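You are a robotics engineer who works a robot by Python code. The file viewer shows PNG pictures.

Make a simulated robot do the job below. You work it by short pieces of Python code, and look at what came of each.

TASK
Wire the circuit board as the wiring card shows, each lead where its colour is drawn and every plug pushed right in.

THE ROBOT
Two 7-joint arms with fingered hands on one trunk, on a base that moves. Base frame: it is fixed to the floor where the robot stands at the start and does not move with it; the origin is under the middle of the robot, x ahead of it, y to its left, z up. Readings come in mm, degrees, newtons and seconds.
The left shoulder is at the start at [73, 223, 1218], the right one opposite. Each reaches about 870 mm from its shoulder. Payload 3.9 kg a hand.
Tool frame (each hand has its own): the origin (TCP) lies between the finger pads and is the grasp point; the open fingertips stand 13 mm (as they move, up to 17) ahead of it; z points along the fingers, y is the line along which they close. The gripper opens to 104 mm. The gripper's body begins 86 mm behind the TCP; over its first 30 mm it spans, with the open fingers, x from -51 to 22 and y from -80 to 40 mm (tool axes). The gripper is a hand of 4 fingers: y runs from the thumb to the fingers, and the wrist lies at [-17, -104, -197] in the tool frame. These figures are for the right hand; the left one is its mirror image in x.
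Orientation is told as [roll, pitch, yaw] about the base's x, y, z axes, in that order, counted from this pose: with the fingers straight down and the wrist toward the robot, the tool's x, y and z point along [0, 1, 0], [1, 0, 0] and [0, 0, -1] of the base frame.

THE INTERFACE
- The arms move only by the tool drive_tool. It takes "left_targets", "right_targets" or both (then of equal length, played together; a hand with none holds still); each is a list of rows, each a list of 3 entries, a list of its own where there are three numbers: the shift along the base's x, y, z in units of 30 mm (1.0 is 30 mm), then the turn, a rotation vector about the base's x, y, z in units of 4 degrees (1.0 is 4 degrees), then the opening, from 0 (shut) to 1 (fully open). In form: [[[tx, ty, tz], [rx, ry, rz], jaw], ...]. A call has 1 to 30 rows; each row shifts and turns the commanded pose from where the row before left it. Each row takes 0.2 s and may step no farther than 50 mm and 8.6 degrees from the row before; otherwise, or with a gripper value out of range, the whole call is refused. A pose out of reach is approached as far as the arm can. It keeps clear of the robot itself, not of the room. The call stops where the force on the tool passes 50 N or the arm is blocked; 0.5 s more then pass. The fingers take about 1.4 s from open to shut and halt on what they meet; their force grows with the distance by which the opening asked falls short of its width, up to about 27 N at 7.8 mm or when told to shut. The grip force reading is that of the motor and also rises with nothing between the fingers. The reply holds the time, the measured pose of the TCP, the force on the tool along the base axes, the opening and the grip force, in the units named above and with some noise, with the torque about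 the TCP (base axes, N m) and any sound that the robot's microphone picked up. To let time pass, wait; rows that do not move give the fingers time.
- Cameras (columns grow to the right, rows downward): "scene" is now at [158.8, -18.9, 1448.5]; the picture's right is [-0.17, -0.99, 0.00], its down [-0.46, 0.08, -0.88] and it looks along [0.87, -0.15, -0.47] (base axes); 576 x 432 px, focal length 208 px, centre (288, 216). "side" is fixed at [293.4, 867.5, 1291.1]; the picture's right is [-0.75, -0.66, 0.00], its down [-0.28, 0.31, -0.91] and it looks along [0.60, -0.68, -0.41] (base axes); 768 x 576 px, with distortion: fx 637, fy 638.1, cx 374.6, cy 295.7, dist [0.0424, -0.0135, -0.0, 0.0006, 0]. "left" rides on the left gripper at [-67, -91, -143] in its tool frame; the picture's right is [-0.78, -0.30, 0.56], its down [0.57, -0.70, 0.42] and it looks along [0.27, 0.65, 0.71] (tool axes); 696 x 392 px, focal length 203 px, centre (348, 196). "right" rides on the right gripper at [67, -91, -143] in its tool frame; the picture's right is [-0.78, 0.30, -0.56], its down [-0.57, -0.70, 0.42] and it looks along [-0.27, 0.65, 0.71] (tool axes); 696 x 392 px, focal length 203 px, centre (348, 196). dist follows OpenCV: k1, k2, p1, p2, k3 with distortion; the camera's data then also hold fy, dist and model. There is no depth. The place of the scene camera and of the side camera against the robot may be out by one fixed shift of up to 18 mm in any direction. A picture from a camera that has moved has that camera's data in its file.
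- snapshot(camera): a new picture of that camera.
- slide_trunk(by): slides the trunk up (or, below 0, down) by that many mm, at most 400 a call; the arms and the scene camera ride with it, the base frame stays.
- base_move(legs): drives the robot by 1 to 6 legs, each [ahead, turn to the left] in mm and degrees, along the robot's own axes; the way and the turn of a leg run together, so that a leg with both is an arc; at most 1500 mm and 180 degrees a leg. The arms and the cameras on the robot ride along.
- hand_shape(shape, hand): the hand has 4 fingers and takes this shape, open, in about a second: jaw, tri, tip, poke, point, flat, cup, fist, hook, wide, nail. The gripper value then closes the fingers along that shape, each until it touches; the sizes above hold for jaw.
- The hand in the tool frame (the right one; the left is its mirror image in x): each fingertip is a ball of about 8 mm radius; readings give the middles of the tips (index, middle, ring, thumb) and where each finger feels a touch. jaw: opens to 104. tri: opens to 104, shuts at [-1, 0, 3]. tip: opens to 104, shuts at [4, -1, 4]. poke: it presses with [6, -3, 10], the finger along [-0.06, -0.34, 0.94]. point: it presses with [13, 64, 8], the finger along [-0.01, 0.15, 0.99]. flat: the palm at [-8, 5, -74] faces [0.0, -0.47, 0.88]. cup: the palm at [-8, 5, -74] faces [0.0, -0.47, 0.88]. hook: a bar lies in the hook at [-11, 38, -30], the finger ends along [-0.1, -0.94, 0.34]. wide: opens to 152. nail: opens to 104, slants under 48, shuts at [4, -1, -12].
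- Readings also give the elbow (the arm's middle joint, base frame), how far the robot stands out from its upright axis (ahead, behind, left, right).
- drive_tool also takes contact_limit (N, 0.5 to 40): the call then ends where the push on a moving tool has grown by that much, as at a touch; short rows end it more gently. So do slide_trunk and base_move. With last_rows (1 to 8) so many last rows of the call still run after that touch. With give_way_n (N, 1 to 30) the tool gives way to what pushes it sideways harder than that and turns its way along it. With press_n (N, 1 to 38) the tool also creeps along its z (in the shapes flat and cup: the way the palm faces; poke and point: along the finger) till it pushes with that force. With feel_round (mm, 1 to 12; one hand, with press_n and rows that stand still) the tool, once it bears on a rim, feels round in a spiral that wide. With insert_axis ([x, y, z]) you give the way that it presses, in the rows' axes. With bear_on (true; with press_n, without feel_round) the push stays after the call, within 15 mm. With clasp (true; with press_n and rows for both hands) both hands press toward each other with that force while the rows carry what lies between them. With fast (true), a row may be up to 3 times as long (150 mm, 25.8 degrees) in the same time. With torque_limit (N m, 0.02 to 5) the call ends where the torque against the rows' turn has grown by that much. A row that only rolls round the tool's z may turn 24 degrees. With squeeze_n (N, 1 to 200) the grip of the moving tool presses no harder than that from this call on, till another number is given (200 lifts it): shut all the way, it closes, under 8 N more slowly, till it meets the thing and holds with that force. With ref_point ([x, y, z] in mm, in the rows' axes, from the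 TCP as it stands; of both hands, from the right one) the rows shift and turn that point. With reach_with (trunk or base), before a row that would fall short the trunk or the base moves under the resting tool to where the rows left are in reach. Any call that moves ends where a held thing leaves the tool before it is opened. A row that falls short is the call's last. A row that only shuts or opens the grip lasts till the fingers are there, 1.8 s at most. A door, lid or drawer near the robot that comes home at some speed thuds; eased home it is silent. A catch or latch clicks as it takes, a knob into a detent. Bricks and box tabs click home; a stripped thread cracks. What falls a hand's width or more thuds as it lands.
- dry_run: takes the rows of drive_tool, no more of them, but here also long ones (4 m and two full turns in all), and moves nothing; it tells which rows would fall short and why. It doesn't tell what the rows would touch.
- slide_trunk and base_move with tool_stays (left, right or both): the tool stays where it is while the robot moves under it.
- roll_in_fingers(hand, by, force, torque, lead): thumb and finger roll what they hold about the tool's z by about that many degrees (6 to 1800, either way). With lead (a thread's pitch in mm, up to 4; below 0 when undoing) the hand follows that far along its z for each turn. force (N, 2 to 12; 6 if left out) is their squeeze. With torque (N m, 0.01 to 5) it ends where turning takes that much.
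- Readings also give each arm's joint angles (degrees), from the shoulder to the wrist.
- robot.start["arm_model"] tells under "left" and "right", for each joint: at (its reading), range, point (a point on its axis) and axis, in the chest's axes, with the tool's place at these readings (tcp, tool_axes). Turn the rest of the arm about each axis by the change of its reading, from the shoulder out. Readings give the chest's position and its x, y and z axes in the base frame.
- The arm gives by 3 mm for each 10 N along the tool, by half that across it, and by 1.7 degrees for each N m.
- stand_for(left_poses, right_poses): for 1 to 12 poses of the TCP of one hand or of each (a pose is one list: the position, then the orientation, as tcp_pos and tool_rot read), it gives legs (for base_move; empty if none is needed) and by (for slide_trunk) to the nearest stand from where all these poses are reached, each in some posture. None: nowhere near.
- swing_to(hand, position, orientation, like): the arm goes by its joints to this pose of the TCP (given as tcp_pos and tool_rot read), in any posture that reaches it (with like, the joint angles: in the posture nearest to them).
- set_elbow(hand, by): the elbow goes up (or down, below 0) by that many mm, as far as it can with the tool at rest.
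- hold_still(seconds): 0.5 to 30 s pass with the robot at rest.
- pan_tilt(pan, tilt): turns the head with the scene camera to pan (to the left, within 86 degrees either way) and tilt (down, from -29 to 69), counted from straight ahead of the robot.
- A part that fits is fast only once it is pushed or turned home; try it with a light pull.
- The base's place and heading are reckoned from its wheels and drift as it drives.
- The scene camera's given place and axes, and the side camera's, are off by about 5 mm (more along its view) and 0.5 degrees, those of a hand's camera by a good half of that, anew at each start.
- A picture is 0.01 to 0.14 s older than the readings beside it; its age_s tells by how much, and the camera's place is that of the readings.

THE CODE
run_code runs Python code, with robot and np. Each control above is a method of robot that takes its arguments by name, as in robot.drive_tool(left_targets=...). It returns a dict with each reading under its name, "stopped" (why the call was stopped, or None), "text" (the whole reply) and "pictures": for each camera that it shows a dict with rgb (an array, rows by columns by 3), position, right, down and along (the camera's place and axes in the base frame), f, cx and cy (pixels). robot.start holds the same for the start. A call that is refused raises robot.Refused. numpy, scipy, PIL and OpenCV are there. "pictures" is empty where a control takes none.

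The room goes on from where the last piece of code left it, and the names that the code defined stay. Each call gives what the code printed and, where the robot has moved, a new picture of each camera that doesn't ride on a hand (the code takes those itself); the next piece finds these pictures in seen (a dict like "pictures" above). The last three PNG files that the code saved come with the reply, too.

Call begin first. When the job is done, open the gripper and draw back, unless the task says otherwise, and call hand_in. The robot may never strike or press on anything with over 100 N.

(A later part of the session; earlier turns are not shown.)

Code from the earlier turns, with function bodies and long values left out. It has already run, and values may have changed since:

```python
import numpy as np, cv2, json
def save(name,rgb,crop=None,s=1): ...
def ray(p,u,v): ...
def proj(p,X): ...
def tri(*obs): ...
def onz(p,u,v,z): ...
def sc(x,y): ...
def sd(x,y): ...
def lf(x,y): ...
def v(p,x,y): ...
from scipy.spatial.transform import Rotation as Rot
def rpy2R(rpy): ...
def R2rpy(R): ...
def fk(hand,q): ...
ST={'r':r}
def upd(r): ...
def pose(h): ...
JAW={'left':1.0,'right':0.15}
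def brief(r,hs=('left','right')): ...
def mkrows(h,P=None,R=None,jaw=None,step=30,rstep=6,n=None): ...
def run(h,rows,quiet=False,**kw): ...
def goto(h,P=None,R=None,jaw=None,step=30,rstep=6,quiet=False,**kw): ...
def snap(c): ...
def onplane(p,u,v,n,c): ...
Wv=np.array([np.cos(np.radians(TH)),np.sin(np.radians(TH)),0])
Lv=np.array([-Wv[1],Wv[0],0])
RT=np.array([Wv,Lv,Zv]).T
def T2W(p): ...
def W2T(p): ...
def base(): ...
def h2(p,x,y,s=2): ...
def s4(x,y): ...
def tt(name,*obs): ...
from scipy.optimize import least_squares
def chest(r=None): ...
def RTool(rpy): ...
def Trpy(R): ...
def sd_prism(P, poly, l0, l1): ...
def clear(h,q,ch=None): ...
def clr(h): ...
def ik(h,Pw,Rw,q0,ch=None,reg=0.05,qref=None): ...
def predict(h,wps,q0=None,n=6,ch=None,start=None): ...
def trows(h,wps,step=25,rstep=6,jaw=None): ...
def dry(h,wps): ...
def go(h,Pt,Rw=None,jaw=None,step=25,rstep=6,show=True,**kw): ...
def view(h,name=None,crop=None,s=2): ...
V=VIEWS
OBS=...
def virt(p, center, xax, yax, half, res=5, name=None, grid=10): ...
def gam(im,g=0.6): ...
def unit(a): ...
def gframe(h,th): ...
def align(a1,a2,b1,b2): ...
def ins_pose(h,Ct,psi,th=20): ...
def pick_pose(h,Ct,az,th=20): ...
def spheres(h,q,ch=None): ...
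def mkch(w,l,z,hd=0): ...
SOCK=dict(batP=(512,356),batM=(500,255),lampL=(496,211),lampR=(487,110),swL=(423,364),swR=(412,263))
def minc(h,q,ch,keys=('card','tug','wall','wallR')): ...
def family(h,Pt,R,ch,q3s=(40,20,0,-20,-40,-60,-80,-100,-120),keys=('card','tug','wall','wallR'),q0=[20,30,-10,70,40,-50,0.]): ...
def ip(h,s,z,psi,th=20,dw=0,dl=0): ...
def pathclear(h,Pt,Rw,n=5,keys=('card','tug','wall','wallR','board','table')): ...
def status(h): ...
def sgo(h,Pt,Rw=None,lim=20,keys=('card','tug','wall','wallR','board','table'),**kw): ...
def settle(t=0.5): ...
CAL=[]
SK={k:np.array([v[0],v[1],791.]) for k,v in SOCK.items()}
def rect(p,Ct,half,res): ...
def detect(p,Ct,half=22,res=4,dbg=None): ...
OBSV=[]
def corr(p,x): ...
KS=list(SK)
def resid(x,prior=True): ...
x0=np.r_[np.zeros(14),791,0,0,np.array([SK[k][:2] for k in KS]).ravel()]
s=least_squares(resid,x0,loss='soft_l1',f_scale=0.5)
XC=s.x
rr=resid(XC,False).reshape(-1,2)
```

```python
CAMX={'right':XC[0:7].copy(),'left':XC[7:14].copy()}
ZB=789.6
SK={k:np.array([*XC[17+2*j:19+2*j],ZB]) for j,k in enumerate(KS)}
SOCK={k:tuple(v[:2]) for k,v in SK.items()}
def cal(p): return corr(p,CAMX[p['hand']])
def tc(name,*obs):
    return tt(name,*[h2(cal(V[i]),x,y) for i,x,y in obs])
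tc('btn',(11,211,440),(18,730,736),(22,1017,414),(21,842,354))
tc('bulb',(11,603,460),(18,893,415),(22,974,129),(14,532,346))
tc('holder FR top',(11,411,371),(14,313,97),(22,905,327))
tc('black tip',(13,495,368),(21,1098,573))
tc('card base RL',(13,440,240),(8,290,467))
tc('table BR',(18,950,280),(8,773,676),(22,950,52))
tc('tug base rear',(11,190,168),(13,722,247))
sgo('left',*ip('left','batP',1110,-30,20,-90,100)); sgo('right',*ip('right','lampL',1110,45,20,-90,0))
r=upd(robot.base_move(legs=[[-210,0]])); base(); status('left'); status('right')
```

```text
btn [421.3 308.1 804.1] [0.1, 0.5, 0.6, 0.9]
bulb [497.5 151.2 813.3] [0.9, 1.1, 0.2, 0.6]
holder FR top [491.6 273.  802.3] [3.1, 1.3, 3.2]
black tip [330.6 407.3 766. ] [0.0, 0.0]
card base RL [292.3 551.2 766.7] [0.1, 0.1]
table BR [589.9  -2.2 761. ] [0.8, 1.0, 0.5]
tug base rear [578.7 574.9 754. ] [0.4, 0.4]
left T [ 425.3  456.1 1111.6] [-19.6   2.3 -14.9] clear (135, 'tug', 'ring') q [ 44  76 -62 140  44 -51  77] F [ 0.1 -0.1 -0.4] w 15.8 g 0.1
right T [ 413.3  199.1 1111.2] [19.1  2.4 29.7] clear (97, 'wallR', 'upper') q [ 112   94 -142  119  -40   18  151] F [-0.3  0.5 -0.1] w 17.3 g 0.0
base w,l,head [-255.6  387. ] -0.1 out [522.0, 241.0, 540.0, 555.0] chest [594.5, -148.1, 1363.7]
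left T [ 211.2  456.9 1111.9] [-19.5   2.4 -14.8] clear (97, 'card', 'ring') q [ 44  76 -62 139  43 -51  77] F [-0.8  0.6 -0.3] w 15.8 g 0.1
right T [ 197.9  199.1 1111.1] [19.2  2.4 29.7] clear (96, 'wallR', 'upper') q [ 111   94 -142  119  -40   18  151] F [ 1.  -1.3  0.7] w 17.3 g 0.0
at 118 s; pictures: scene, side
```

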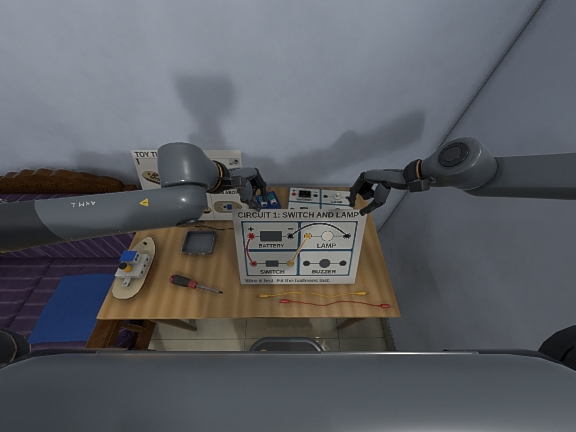

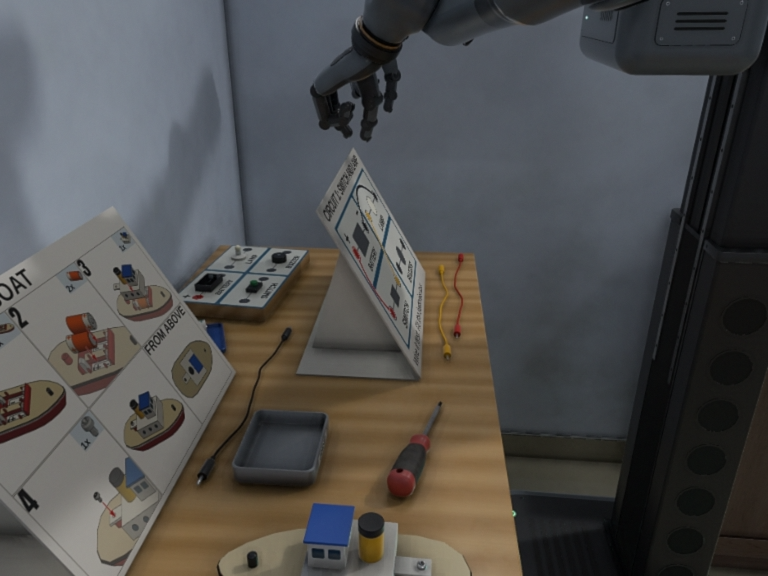

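```python
sgo('left',[150,520,1080],RTool([0,0,0])); sgo('right',[150,170,1080],RTool([0,0,0]))
for h in ('left','right'):
    r=upd(robot.set_elbow(hand=h,by=-280)); status(h)
```

```text
left T [ 148.   520.4 1080.3] [-0.  -0.3 -0. ] clear (100, 'card', 'index') q [ -7  23 -36 144 -10 -96  39] F [-0.1  0.4  0.5] w 15.8 g 0.1
Traceback (most recent call last):
  File "code29", line 2, in <module>
    sgo('left',[150,520,1080],RTool([0,0,0])); sgo('right',[150,170,1080],RTool([0,0,0]))
                                               ~~~^^^^^^^^^^^^^^^^^^^^^^^^^^^^^^^^^^^^^^^
  File "code25", line 12, in sgo
    if w[0]<lim or e>2: raise Exception(f'unsafe {h} {Pt} {w} {e}')
                        ^^^^^^^^^^^^^^^^^^^^^^^^^^^^^^^^^^^^^^^^^^^
Exception: unsafe right [150, 170, 1080] (77, 'wallR', 'upper') 74.57960671554177
at 120 s; pictures: scene, side
```

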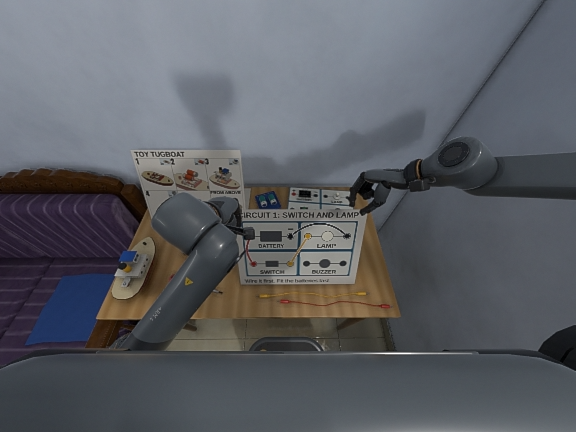

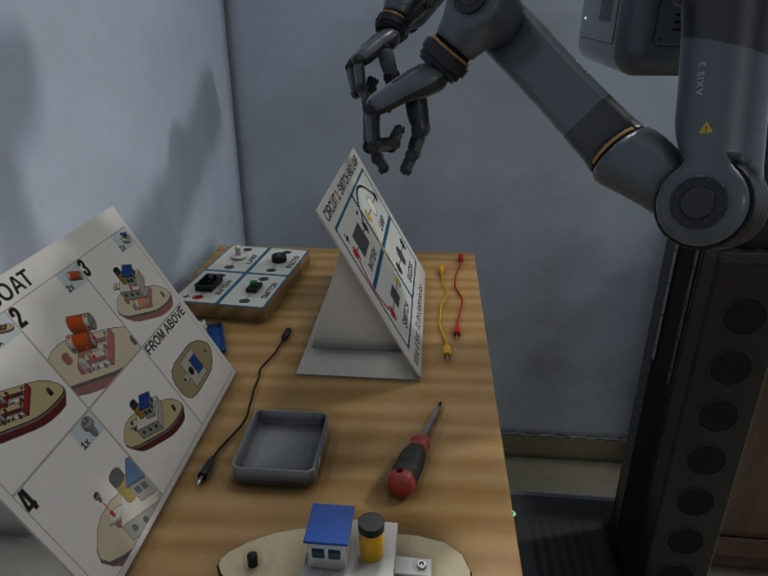

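```python
r=upd(robot.set_elbow(hand='right',by=-450)); status('right'); brief(r,('right',)); print(W2T(r['right_elbow']))
```

```text
Traceback (most recent call last):
  File "code30", line 2, in <module>
    r=upd(robot.set_elbow(hand='right',by=-450)); status('right'); brief(r,('right',)); print(W2T(r['right_elbow']))
          ~~~~~~~~~~~~~~~^^^^^^^^^^^^^^^^^^^^^^
Refused: -450 is not a number from -400 to 400
at 120 s; pictures: none, as the robot has not moved
```

```python
r=upd(robot.set_elbow(hand='right',by=-400)); status('right'); brief(r,('right',)); print(W2T(r['right_elbow']))
```

```text
right T [ 198.1  198.7 1112.3] [19.2  2.4 29.7] clear (73, 'wallR', 'upper') q [ 55  97 -76 117 -63  31 171] F [-0.   0.6  0.3] w 17.3 g 0.1
right [1068.6, -29.4, 1112.3] [19.2, 2.4, 66.3] F [-0.4, 0.5, 0.3] w 17.3 g 0.1 q [54.8, 97.4, -75.5, 117.3, -63.1, 30.7, 171.0]
  > right hand out of reach, approached as far as the arm can: row 1
[ -99.7 -114.6 1413.7]
at 122 s; pictures: scene, side
```

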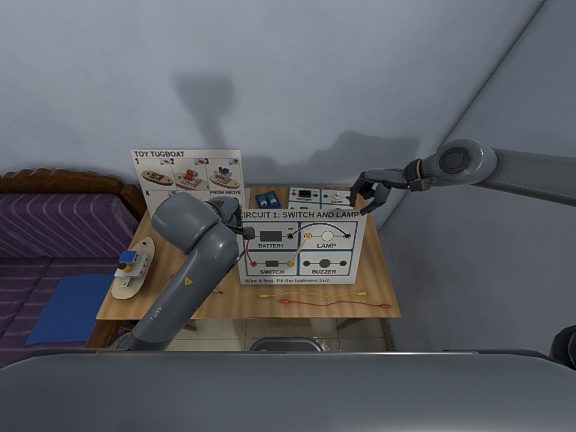

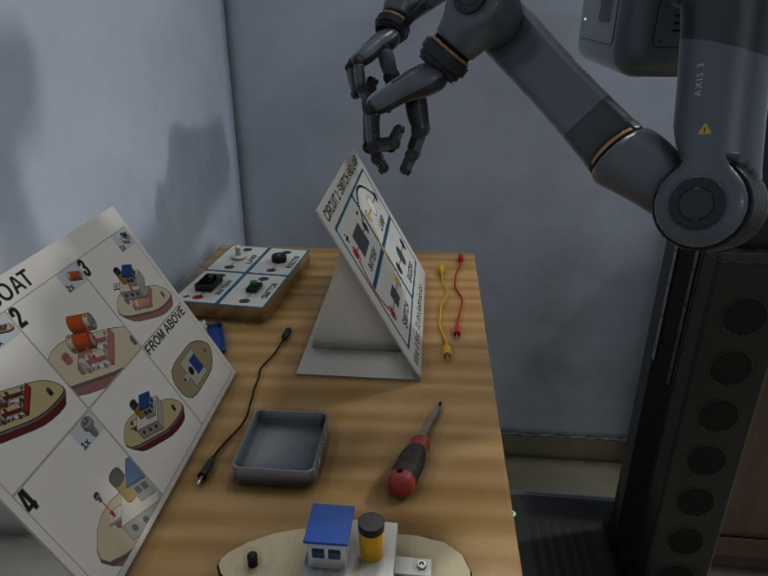

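```python
r=upd(robot.slide_trunk(by=80)); status('right')
def swing_check(h,q1):
    q0=np.array(ST['r'][h+'_joint angles']); c,C=chest()
    for t in np.linspace(0,1,7):
        q=q0+(q1-q0)*t; print('  ',W2T(c+C@fk(h,q)[0]),minc(h,q,None,('card','tug','wall','wallR','table')))
Pt=np.array([190,170,1190.]); R_=RTool([0,0,20])
q1,e=ik('right',T2W(Pt),R_,[10,35,-10,125,45,-85,20]); print(q1.round(),e); swing_check('right',q1)
```

```text
right T [ 198.2  199.3 1190.4] [19.2  2.4 29.7] clear (74, 'wallR', 'upper') q [ 52  97 -73 117 -64  31 171] F [ 0.2 -0.  -0.2] w 17.3 g 0.0
[ -4.  40.  -9. 144.  33. -86.  19.] 0.026849063946949307
   [ 198.5  198.8 1190.5] (74, 'wallR', 'upper')
   [ 230.4  304.4 1254.1] (77, 'wallR', 'upper')
   [ 269.1  340.6 1319. ] (85, 'wallR', 'upper')
   [ 305.7  314.2 1343.6] (97, 'wallR', 'upper')
   [ 313.8  257.9 1312.8] (115, 'wallR', 'upper')
   [ 273.7  205.3 1249. ] (139, 'wallR', 'upper')
   [ 190.  170. 1190.] (169, 'wallR', 'upper')
at 123 s; pictures: scene, side
```

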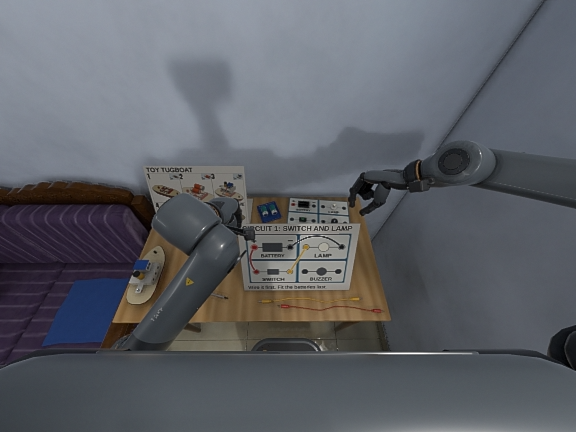

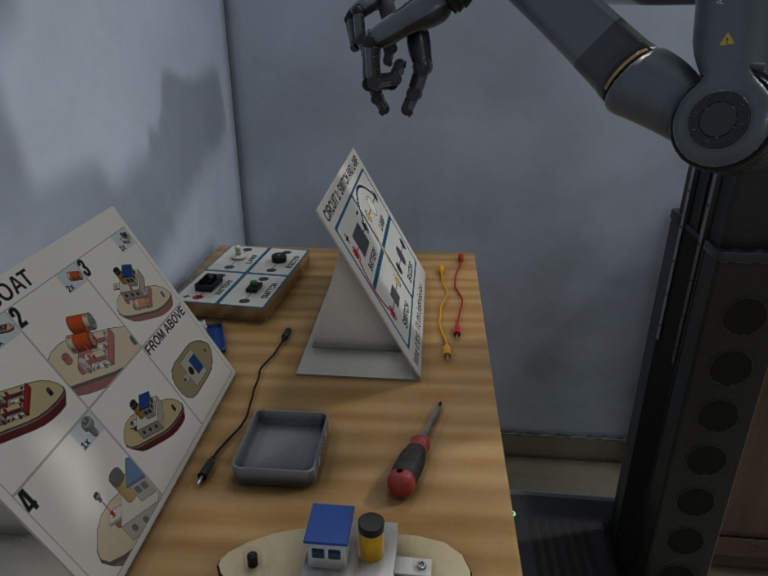

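```python
def swing(h,Pt,R,q0):
    q1,e=ik(h,T2W(Pt),R,q0)
    r=upd(robot.swing_to(hand=h,position=list(map(float,T2W(Pt))),orientation=list(map(float,R2rpy(R))),like=list(map(float,q1)))); status(h)
    if r['stopped']: print(r['stopped'])
swing('right',[230,170,1180],RTool([0,0,20]),[10,35,-10,125,45,-85,20])
sgo('right',[120,170,1050],RTool([0,0,0])); sgo('left',[120,520,1050],RTool([0,0,0]))
sgo('right',[60,130,990]); sgo('left',[60,480,990])
r=upd(robot.slide_trunk(by=-140)); base(); status('left'); status('right')
settle(); view('left','a.png'); view('right','b.png')
```

```text
right T [ 229.9  171.  1179.4] [ 0.  -0.3 19.9] clear (170, 'card', 'thumb') q [  2  40 -12 136  34 -83  18] F [-0.4  0.2 -0.6] w 17.3 g 0.1
right T [ 119.7  169.8 1050.3] [0.1 0.  0.2] clear (101, 'card', 'index') q [-29  32 -26 138  -5 -66  35] F [-0.7  0.   0.4] w 17.3 g 0.2
left T [ 123.   521.9 1051.5] [ 0.1  0.5 -0. ] clear (98, 'card', 'index') q [-20  27 -40 134 -18 -74  44] F [0.1 0.2 0.4] w 15.8 g 0.1
right T [ 62.6 128.5 989.9] [0.1 0.1 0.2] clear (121, 'card', 'index') q [-43  34 -21 133  -8 -47  34] F [ 0.4 -0.1  0.2] w 17.3 g 0.1
left T [ 56.5 478.5 990.4] [ 0.2  0.3 -0. ] clear (126, 'card', 'index') q [-29  26 -50 126 -34 -64  54] F [ 0.5 -0.3  0.4] w 15.8 g 0.1
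base w,l,head [-255.5  387.1] -0.1 out [360.0, 241.0, 396.0, 431.0] chest [594.5, -147.9, 1305.1]
left T [ 57.6 479.  850.3] [ 0.1  0.4 -0.1] clear (56, 'card', 'index') q [-29  26 -50 126 -34 -64  54] F [ 0.3 -0.4  0.1] w 15.8 g 0.0
right T [ 62.2 127.7 852.1] [0.  0.1 0.2] clear (53, 'card', 'index') q [-43  34 -21 133  -8 -47  35] F [ 1.3  0.5 -0.2] w 17.3 g 0.1
view 24 left [-32.7 411.4 993.9]
view 25 right [-26.1 195.6 993.2]
at 136 s; pictures: scene, side, a.png, b.png
```

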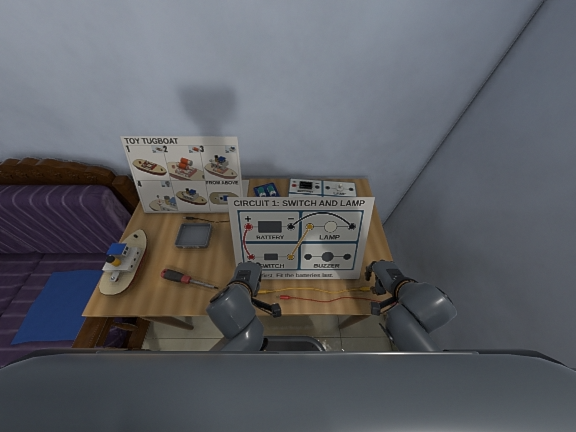

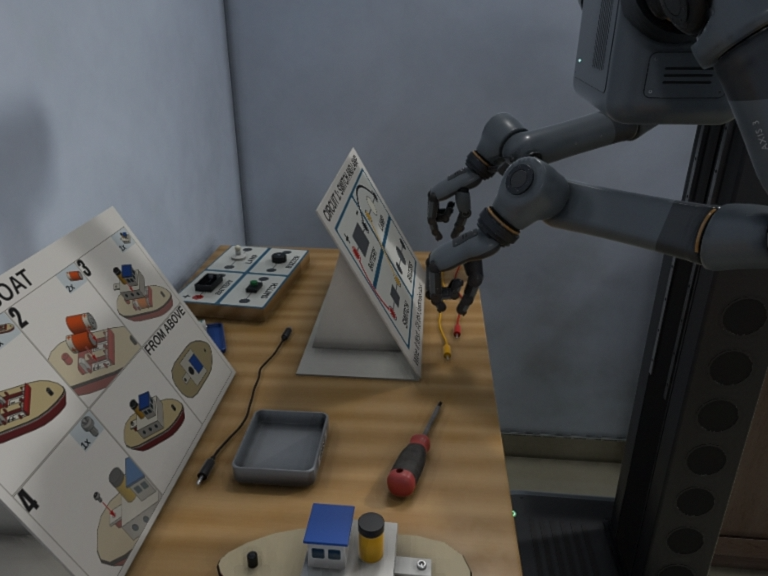

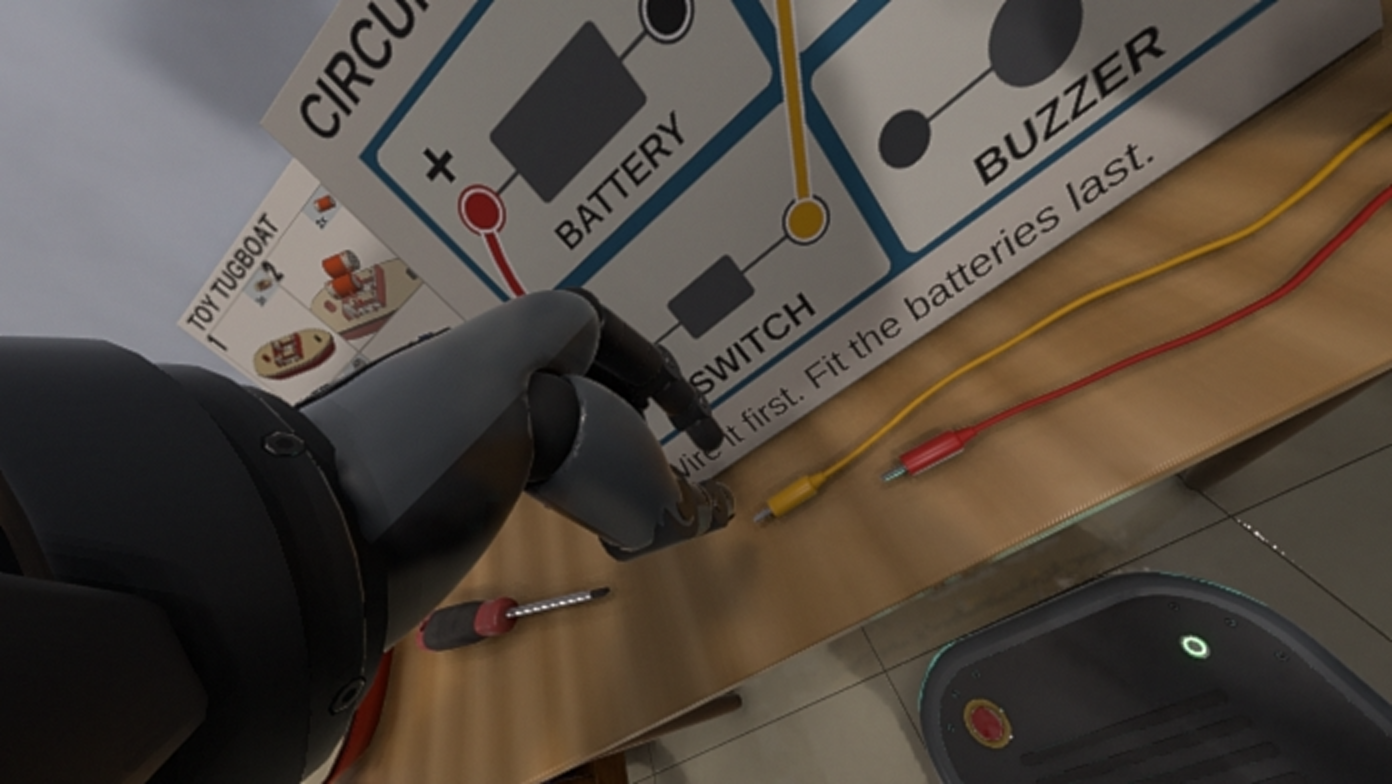

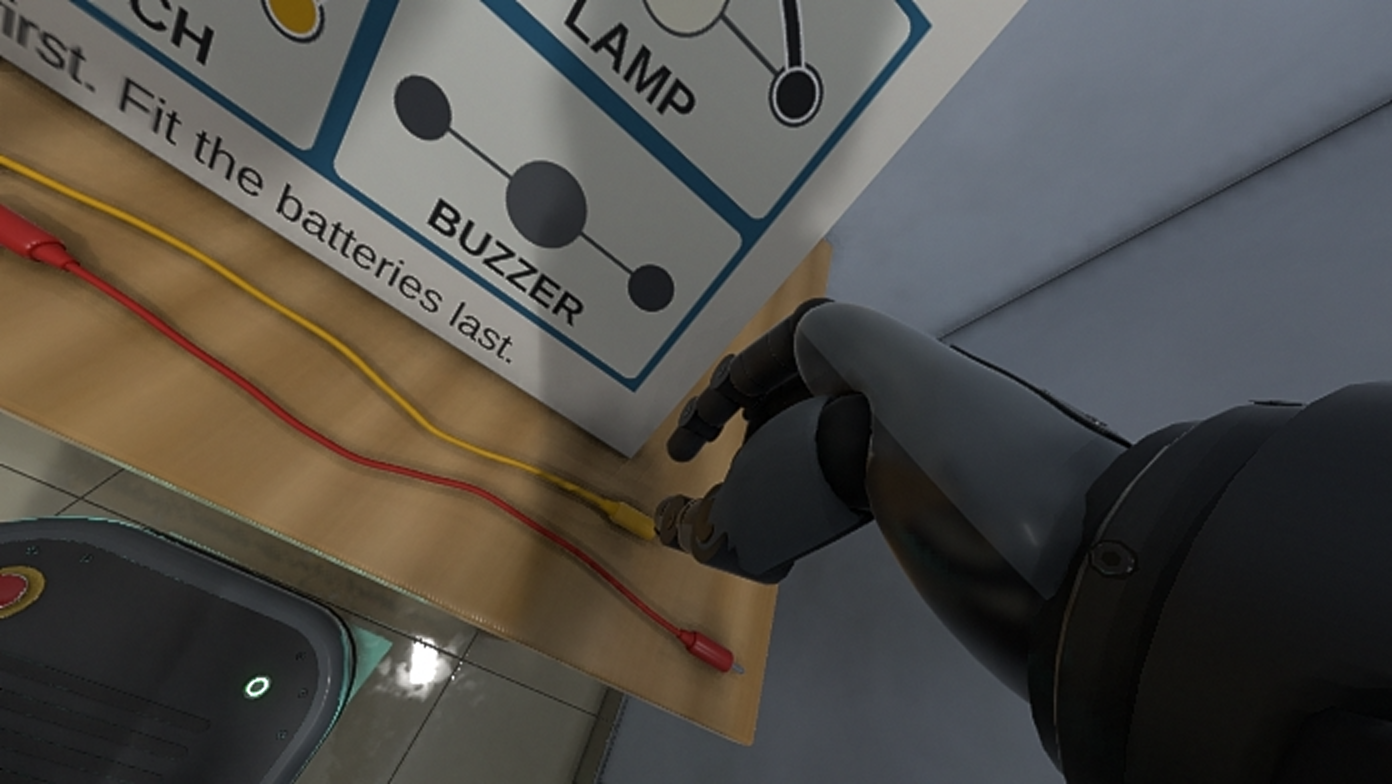

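```python
def top(p,Ct,half=(60,40),res=6,name=None):
    p=cal(p); im=virt(p,T2W(Ct),-Lv,-Wv,half,res,None,0); im=gam(im,0.75).copy(); hx,hy=half
    for l in range(int(np.ceil((Ct[1]-hx)/10))*10,int(Ct[1]+hx)+1,10):
        for w in range(int(np.ceil((Ct[0]-hy)/10))*10,int(Ct[0]+hy)+1,10):
            x=int((hx-(l-Ct[1]))*res);y=int((hy-(w-Ct[0]))*res); cv2.circle(im,(x,y),1,(0,255,255),-1)
            if y<10*res: cv2.putText(im,str(l),(x-12,12),0,0.4,(255,255,255),1)
            if x<10*res: cv2.putText(im,str(w),(0,y+4),0,0.4,(255,255,255),1)
    if name: save(name,im)
    return im
sgo('left',[20,540,790],RTool([0,0,0]),lim=10); settle(); view('left')
r=go('left',[20,540,755],step=2,contact_limit=2.5,show=False); r=settle(); status('left'); print(r['left_fingertips']); print([l for l in r['text'].split('\n') if 'touch' in l])
sgo('left',[20,460,810],lim=0); settle(); view('left')
sgo('right',[20,0,810],RTool([0,0,0]),lim=10); settle(); view('right')
a=top(V[-2],[40,400,764]);b=top(V[24],[40,400,764]);c=top(V[-1],[25,45,764]);d=top(V[25],[25,45,764])
save('a.png',np.vstack([np.hstack([a,b]),np.hstack([c,d])]))
```

```text
left T [ 18.2 539.4 787.8] [ 0.2  0.  -0.1] clear (60, 'card', 'index') q [-38  34 -44 120 -38 -46  63] F [0.1 0.3 0.5] w 15.8 g 0.1
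view 26 left [-71.7 471.  928.6]
left [722.7, 137.2, 773.7] [0.2, 0.0, 36.6] F [-0.3, -0.5, 1.2] w 16.3 g 0.0 q [-37.0, 33.0, -43.5, 116.2, -38.5, -44.4, 64.2]
STOPPED stopped in row 11 (left hand): the force on the tool changed by as much as was asked; the commanded pose now lies on the row's line, as far along as the tool got
  > left_touch: [[-12.0, 15.4, 13.6], -, -, -]
  > stopped in row 11 (left hand): the force on the tool changed by as much as was asked; the commanded pose now lies on the row's line, as far along as the tool got
left T [ 19.7 538.6 773.7] [ 0.2  0.  -0. ] clear (52, 'card', 'index') q [-37  33 -44 116 -38 -44  64] F [-0.5 -0.1  0.4] w 16.3 g 0.0
[[-8.3, 13.9, 4.6], [10.9, -4.2, -45.6], [30.1, -7.0, -53.8], [-0.5, -16.5, 2.9]]
['left_touch: [[-12.0, 15.1, 13.0], -, -, -]']
left T [ 20.1 459.8 806.5] [-0.3  0.   0.1] clear (68, 'card', 'index') q [-35  23 -52 118 -44 -55  60] F [-0.  -0.7 -0.1] w 17.8 g 0.1
view 27 left [-70.7 392.5 950. ]
right T [ 19.    2.4 808.6] [0.1 0.  0.3] clear (122, 'wallR', 'housing') q [-53  47  -8 122  10 -25  31] F [ 0.2 -0.6  0.3] w 17.3 g 0.2
view 28 right [-70.5  67.2 951.5]
at 145 s; pictures: scene, side, a.png
```

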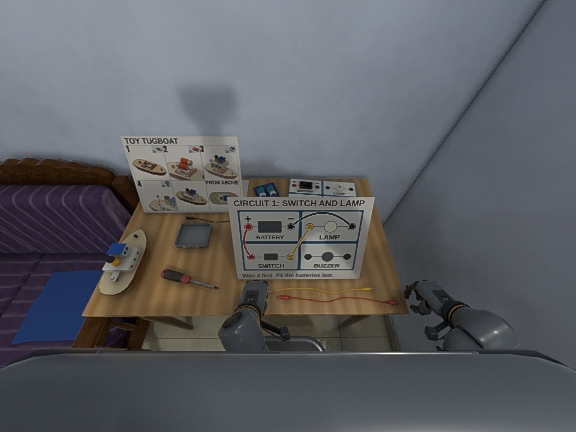

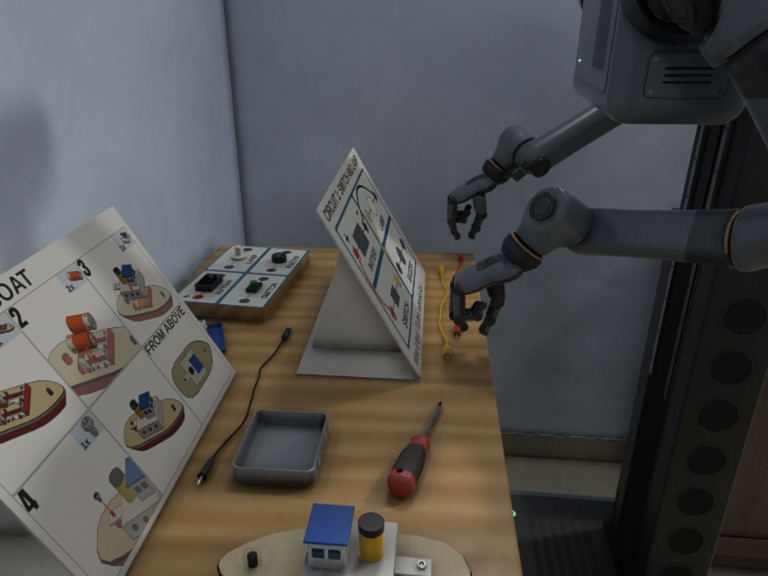

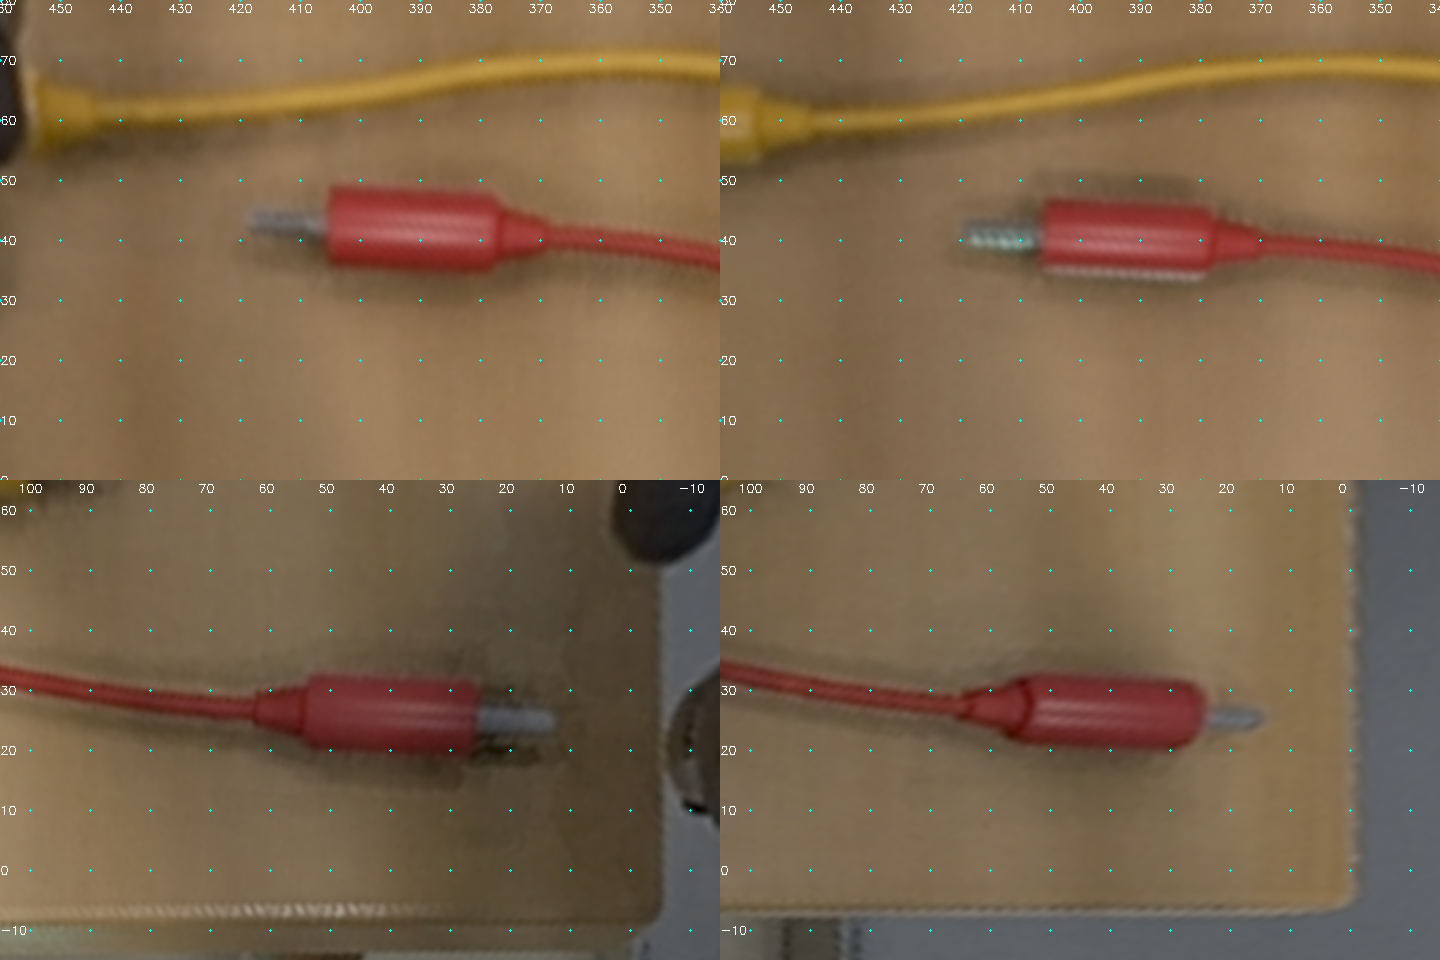

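```python
ZT=760.
OBS['table']=([(-10,680),(-10,ZT),(595,ZT),(595,680)],-6,1100)
OBS['wall']=([(605,0),(605,3000),(900,3000),(900,0)],-1000,3000)
for i in range(6):
    r=settle(); print(r['left_tcp_pos'],r['left_tool_rot'],r['right_tcp_pos'],r['right_tool_rot'],r['chest position'],r['left_fingertips'][0],r['left_fingertips'][3])
```

```text
[770.3, 74.0, 806.7] [-0.3, 0.0, 36.7] [1041.7, -293.3, 808.5] [0.1, 0.1, 36.8] [594.7, -147.9, 1305.1] [-7.1, 14.7, 4.0] [-0.5, -16.5, 2.9]
[770.3, 74.0, 806.7] [-0.3, 0.0, 36.7] [1041.6, -293.3, 808.5] [0.1, 0.1, 36.8] [594.7, -147.8, 1305.1] [-7.1, 14.7, 4.0] [-0.5, -16.5, 2.9]
[770.3, 74.0, 806.7] [-0.3, 0.0, 36.7] [1041.6, -293.4, 808.5] [0.1, 0.1, 36.8] [594.7, -147.8, 1305.1] [-7.1, 14.7, 4.0] [-0.5, -16.5, 2.9]
[770.3, 74.0, 806.7] [-0.3, 0.0, 36.7] [1041.6, -293.3, 808.5] [0.1, 0.1, 36.8] [594.7, -147.8, 1305.1] [-7.1, 14.7, 4.0] [-0.5, -16.5, 2.9]
[770.3, 74.0, 806.7] [-0.3, 0.0, 36.7] [1041.6, -293.3, 808.5] [0.1, 0.1, 36.8] [594.7, -147.8, 1305.1] [-7.1, 14.7, 4.0] [-0.5, -16.5, 2.9]
[770.3, 74.0, 806.7] [-0.3, 0.0, 36.7] [1041.7, -293.3, 808.5] [0.1, 0.1, 36.8] [594.7, -147.8, 1305.1] [-7.1, 14.7, 4.0] [-0.5, -16.5, 2.9]
at 149 s; pictures: scene, side
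```

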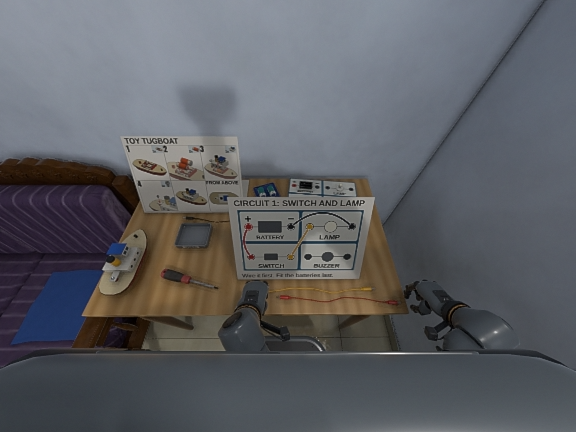

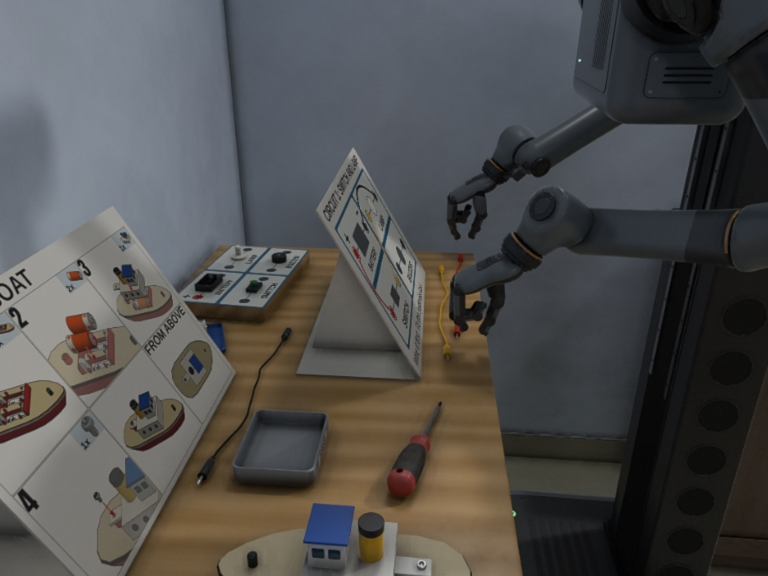

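```python
def fine(h,Pt,Rw=None,tol=0.5,n=4,step=4,**kw):
    Rw=pose(h)[1] if Rw is None else Rw
    for i in range(n):
        p,R=pose(h); e=np.linalg.norm(T2W(Pt)-p); ea=np.degrees(Rot.from_matrix(Rw@R.T).magnitude())
        if e<tol and ea<0.5: break
        r=go(h,Pt,Rw,show=False,step=step,**kw)
        if r['stopped']: break
    return e
def tips(h):
    p,R=pose(h); f=np.array(ST['r'][h+'_fingertips']); return W2T(p+R@f[0]),W2T(p+R@f[3])
def touch(): return [l for l in ST['r']['text'].split('\n') if 'touch:' in l]
def mark(p,pts,crop,s=5,name=None,g=0.7):
    p=cal(p); x0,y0,x1,y1=crop; im=cv2.resize(gam(p['rgb'][y0:y1,x0:x1],g),None,fx=s,fy=s,interpolation=cv2.INTER_CUBIC)
    for X in pts:
        u=proj(p,T2W(X)); cv2.circle(im,(int(round((u[0]-x0+.5)*s)),int(round((u[1]-y0+.5)*s))),3,(0,255,0),-1)
    if name: save(name,im)
    return im
Pt,R=pick_pose('left',[40.3,391,800],87.5,90)
sgo('left',Pt,R,jaw=0.2,lim=10); 
Pt,R=pick_pose('left',[40.3,391,783],87.5,90); fine('left',Pt,R); status('left'); print(tips('left'))
p=view('left'); mark(p,list(tips('left'))+[[40.3,391,766]],(290,180,430,300),7,'a.png')
```

```text
left T [ 40.1 397.  803.9] [ 0.1 -3.2 12.5] clear (51, 'card', 'index') q [-30  10 -58 104 -57 -65  76] F [-0.6 -0.   0.2] w 21.8 g 0.1
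left T [ 39.3 396.9 784.3] [-0.1 -2.6 12.4] clear (41, 'card', 'index') q [-26  12 -59 102 -54 -66  80] F [ 0.   0.4 -0.3] w 21.8 g 0.1
(array([ 58.3, 392.9, 781. ]), array([ 21. , 392.6, 780.1]))
view 29 left [-40.2 310.3 922.1]
at 153 s; pictures: scene, side, a.png
```

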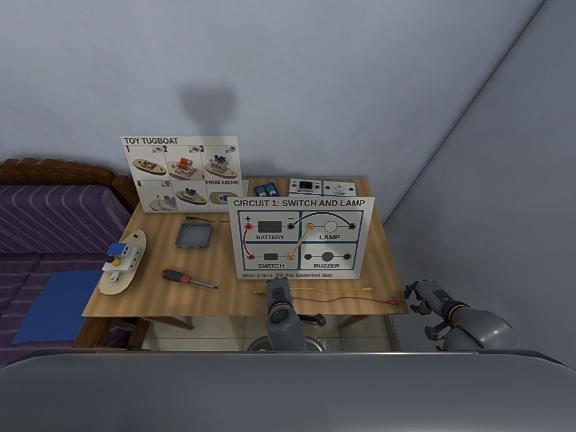

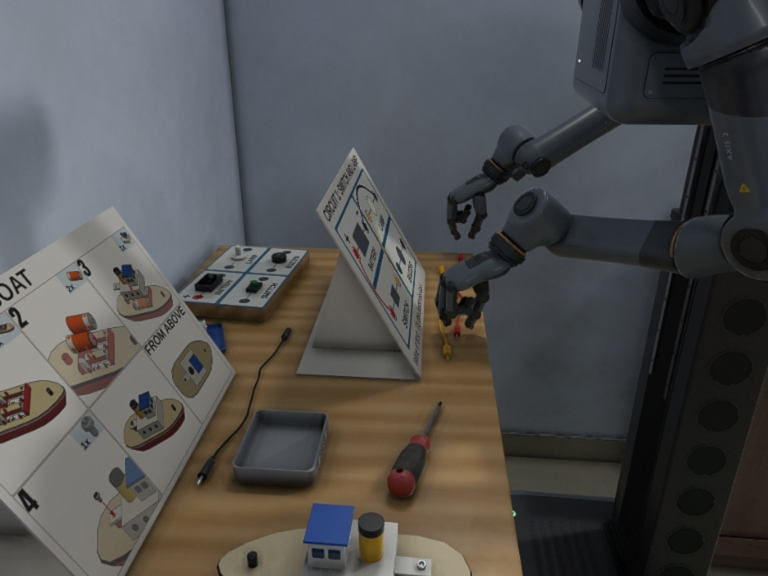

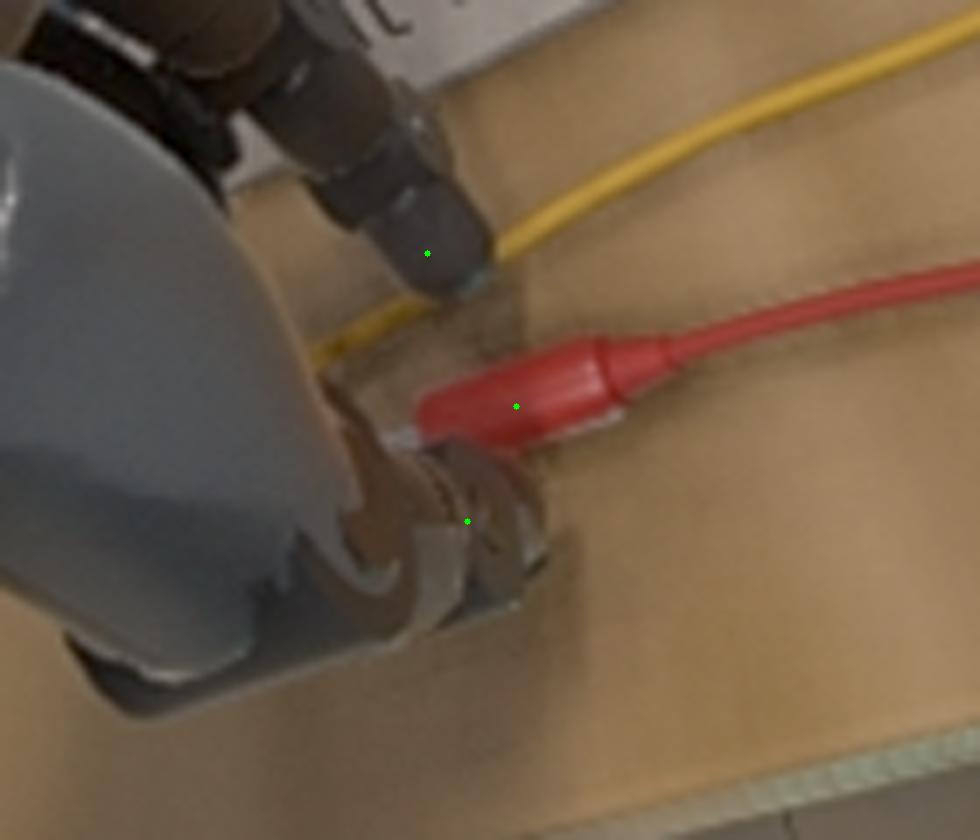

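```python
def rel(h,d,rot=(0,0,0),jaw=None,step=5,n=None,**kw):
    d=RT@np.array(d,float); rv=RT@np.array(rot,float)
    n=n or max(1,int(np.ceil(max(np.linalg.norm(d)/step,np.linalg.norm(rv)/5))))
    j=JAW[h] if jaw is None else jaw
    r=upd(robot.drive_tool(**{h+'_targets':[[list(map(float,d/n/30)),list(map(float,rv/n/4)),float(j)]]*n},**kw)); JAW[h]=j
    if r['stopped']: print('  stop:',r['stopped'][:110])
    for ln in r['text'].split('\n'):
        if 'sound' in ln or 'heard' in ln or 'reach' in ln: print('  >>',ln)
    return r
def grip(h,jaw,n=1,**kw):
    r=rel(h,[0,0,0],jaw=jaw,n=n,**kw); return r
r=rel('left',[0.6,-1,-13],step=1.5,contact_limit=2); status('left'); print(tips('left'),touch())
r=grip('left',0,squeeze_n=10); r=settle(); status('left'); print(tips('left'),touch(),r['left_fingertips'])
p=view('left'); a=mark(p,list(tips('left')),(290,180,430,300),5)
r=rel('left',[0,0,12],step=3); r=settle(); status('left'); print(tips('left'),touch())
p=view('left'); b=mark(p,list(tips('left')),(290,180,430,300),5); save('a.png',np.hstack([a,b]))
```

```text
stop: stopped in row 9 (left hand): the force on the tool changed by as much as was asked; the commanded pose now li
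left T [ 40.8 396.9 775. ] [-0.1 -2.6 12.4] clear (36, 'card', 'index') q [-25  12 -59 100 -55 -65  81] F [0.4 0.6 0.9] w 23.3 g 0.0
(array([ 59.7, 392.8, 771.7]), array([ 22.4, 392.5, 770.8])) ['left_touch: [-, -, -, [-3.9, -23.3, 13.7]]']
left T [ 40.7 395.9 775.2] [-0.1 -2.8 12.5] clear (36, 'card', 'index') q [-25  12 -59 100 -55 -65  81] F [-0.   0.6  5.2] w 7.7 g 4.9
(array([ 47.1, 390.4, 773.4]), array([ 31.4, 393.8, 773.4])) ['left_touch: [[-5.4, 1.5, 6.2], -, -, [-1.8, -4.9, 6.3]]'] [[-6.8, 5.0, 2.1], [11.2, -3.4, -51.9], [30.2, -6.3, -60.4], [-0.1, -9.6, 1.3]]
view 30 left [-40.1 309.6 915. ]
  stop: stopped in row 4 (left hand): the held thing left the tool; the commanded pose is now the measured one
left T [ 40.6 396.3 783.2] [ 0.  -2.7 12.5] clear (40, 'card', 'index') q [-26  12 -59 101 -55 -66  80] F [-0.  -0.   0.1] w 0.0 g 9.8
(array([ 45.3, 390.5, 779.3]), array([ 35. , 395.7, 780.3])) []
view 31 left [-40.6 309.6 921.6]
at 159 s; pictures: scene, side, a.png
```

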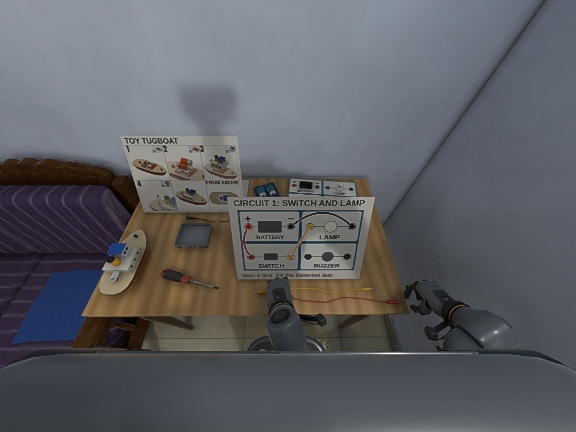

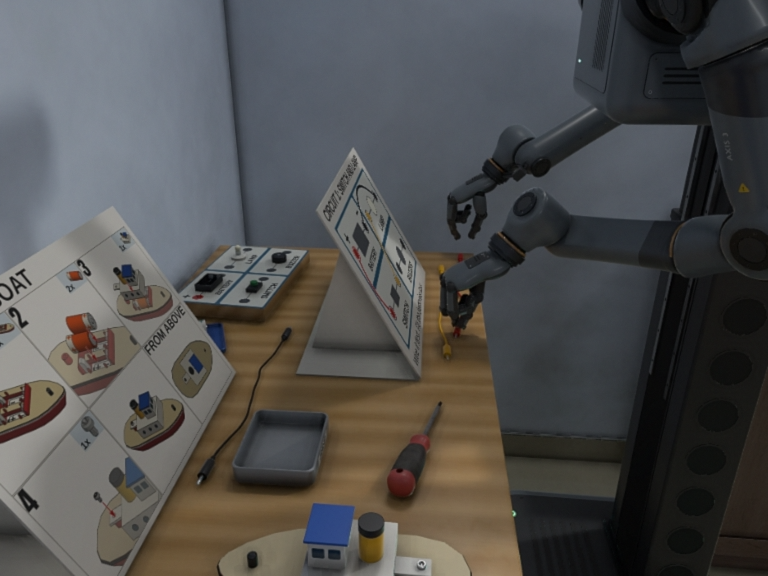

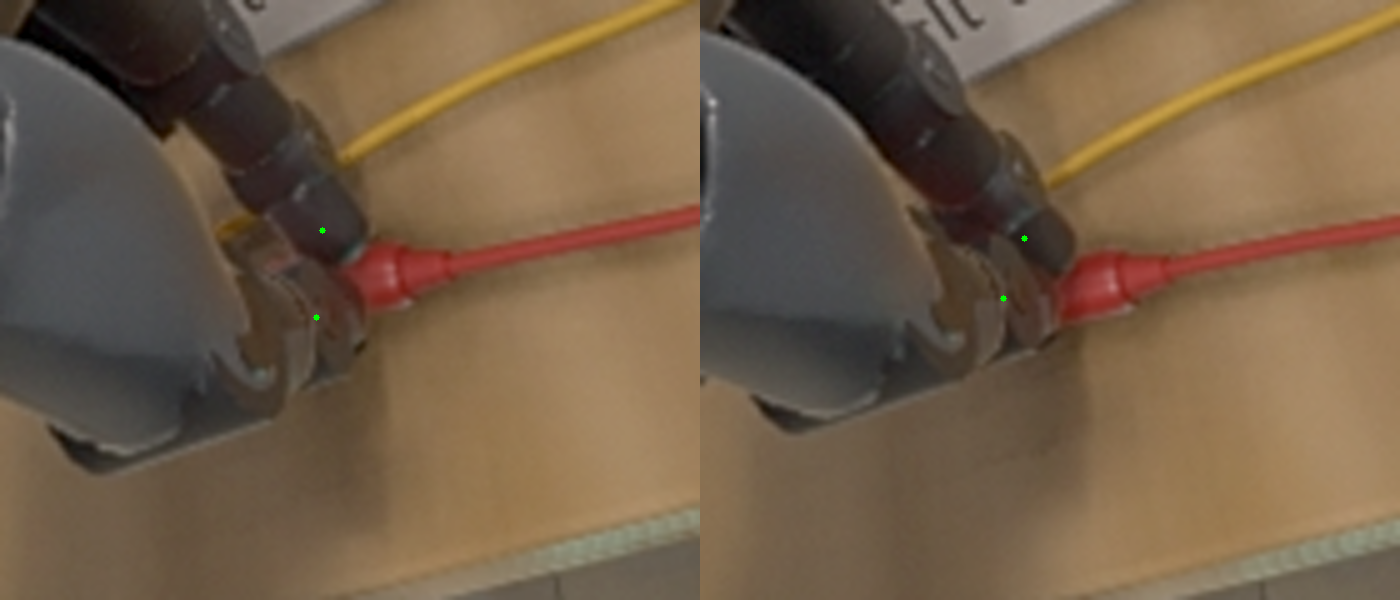

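```python
r=rel('left',[0,0,25],jaw=0.2,step=8)
sgo('left',[30,620,850],RTool([0,0,0]))
Pt,R=pick_pose('right',[25.3,44.5,810],-91.6,20)
predict('right',[(Pt,R)]); dry('right',[(Pt,R)])
sgo('right',Pt,R,jaw=0.2,lim=10); settle()
p=view('right','a.png')
```

```text
left T [ 29.1 619.4 849.9] [-0.3 -0.2 -0.3] clear (97, 'card', 'index') q [-43  54 -33 133 -24 -44  65] F [ 0.3 -0.3  0.5] w 17.9 g 0.1
-> [ 24.39745939  45.5276892  815.49811562] err 0.1 q [ -39.    7.  -21.   88. -106.  -68.   65.] {'card': (67, 'index'), 'cardbase': (78, 'index'), 'table': (28, 'cam')}
every row is in reach
right T [ 24.1  44.4 816. ] [-69.9 -15.4  -4. ] clear (69, 'card', 'index') q [ -37   12  -26   88 -100  -72   64] F [ 0.8  0.4 -0.2] w 21.1 g 0.1
view 32 right [-46.3 206.8 780. ]
at 167 s; pictures: scene, side, a.png
```

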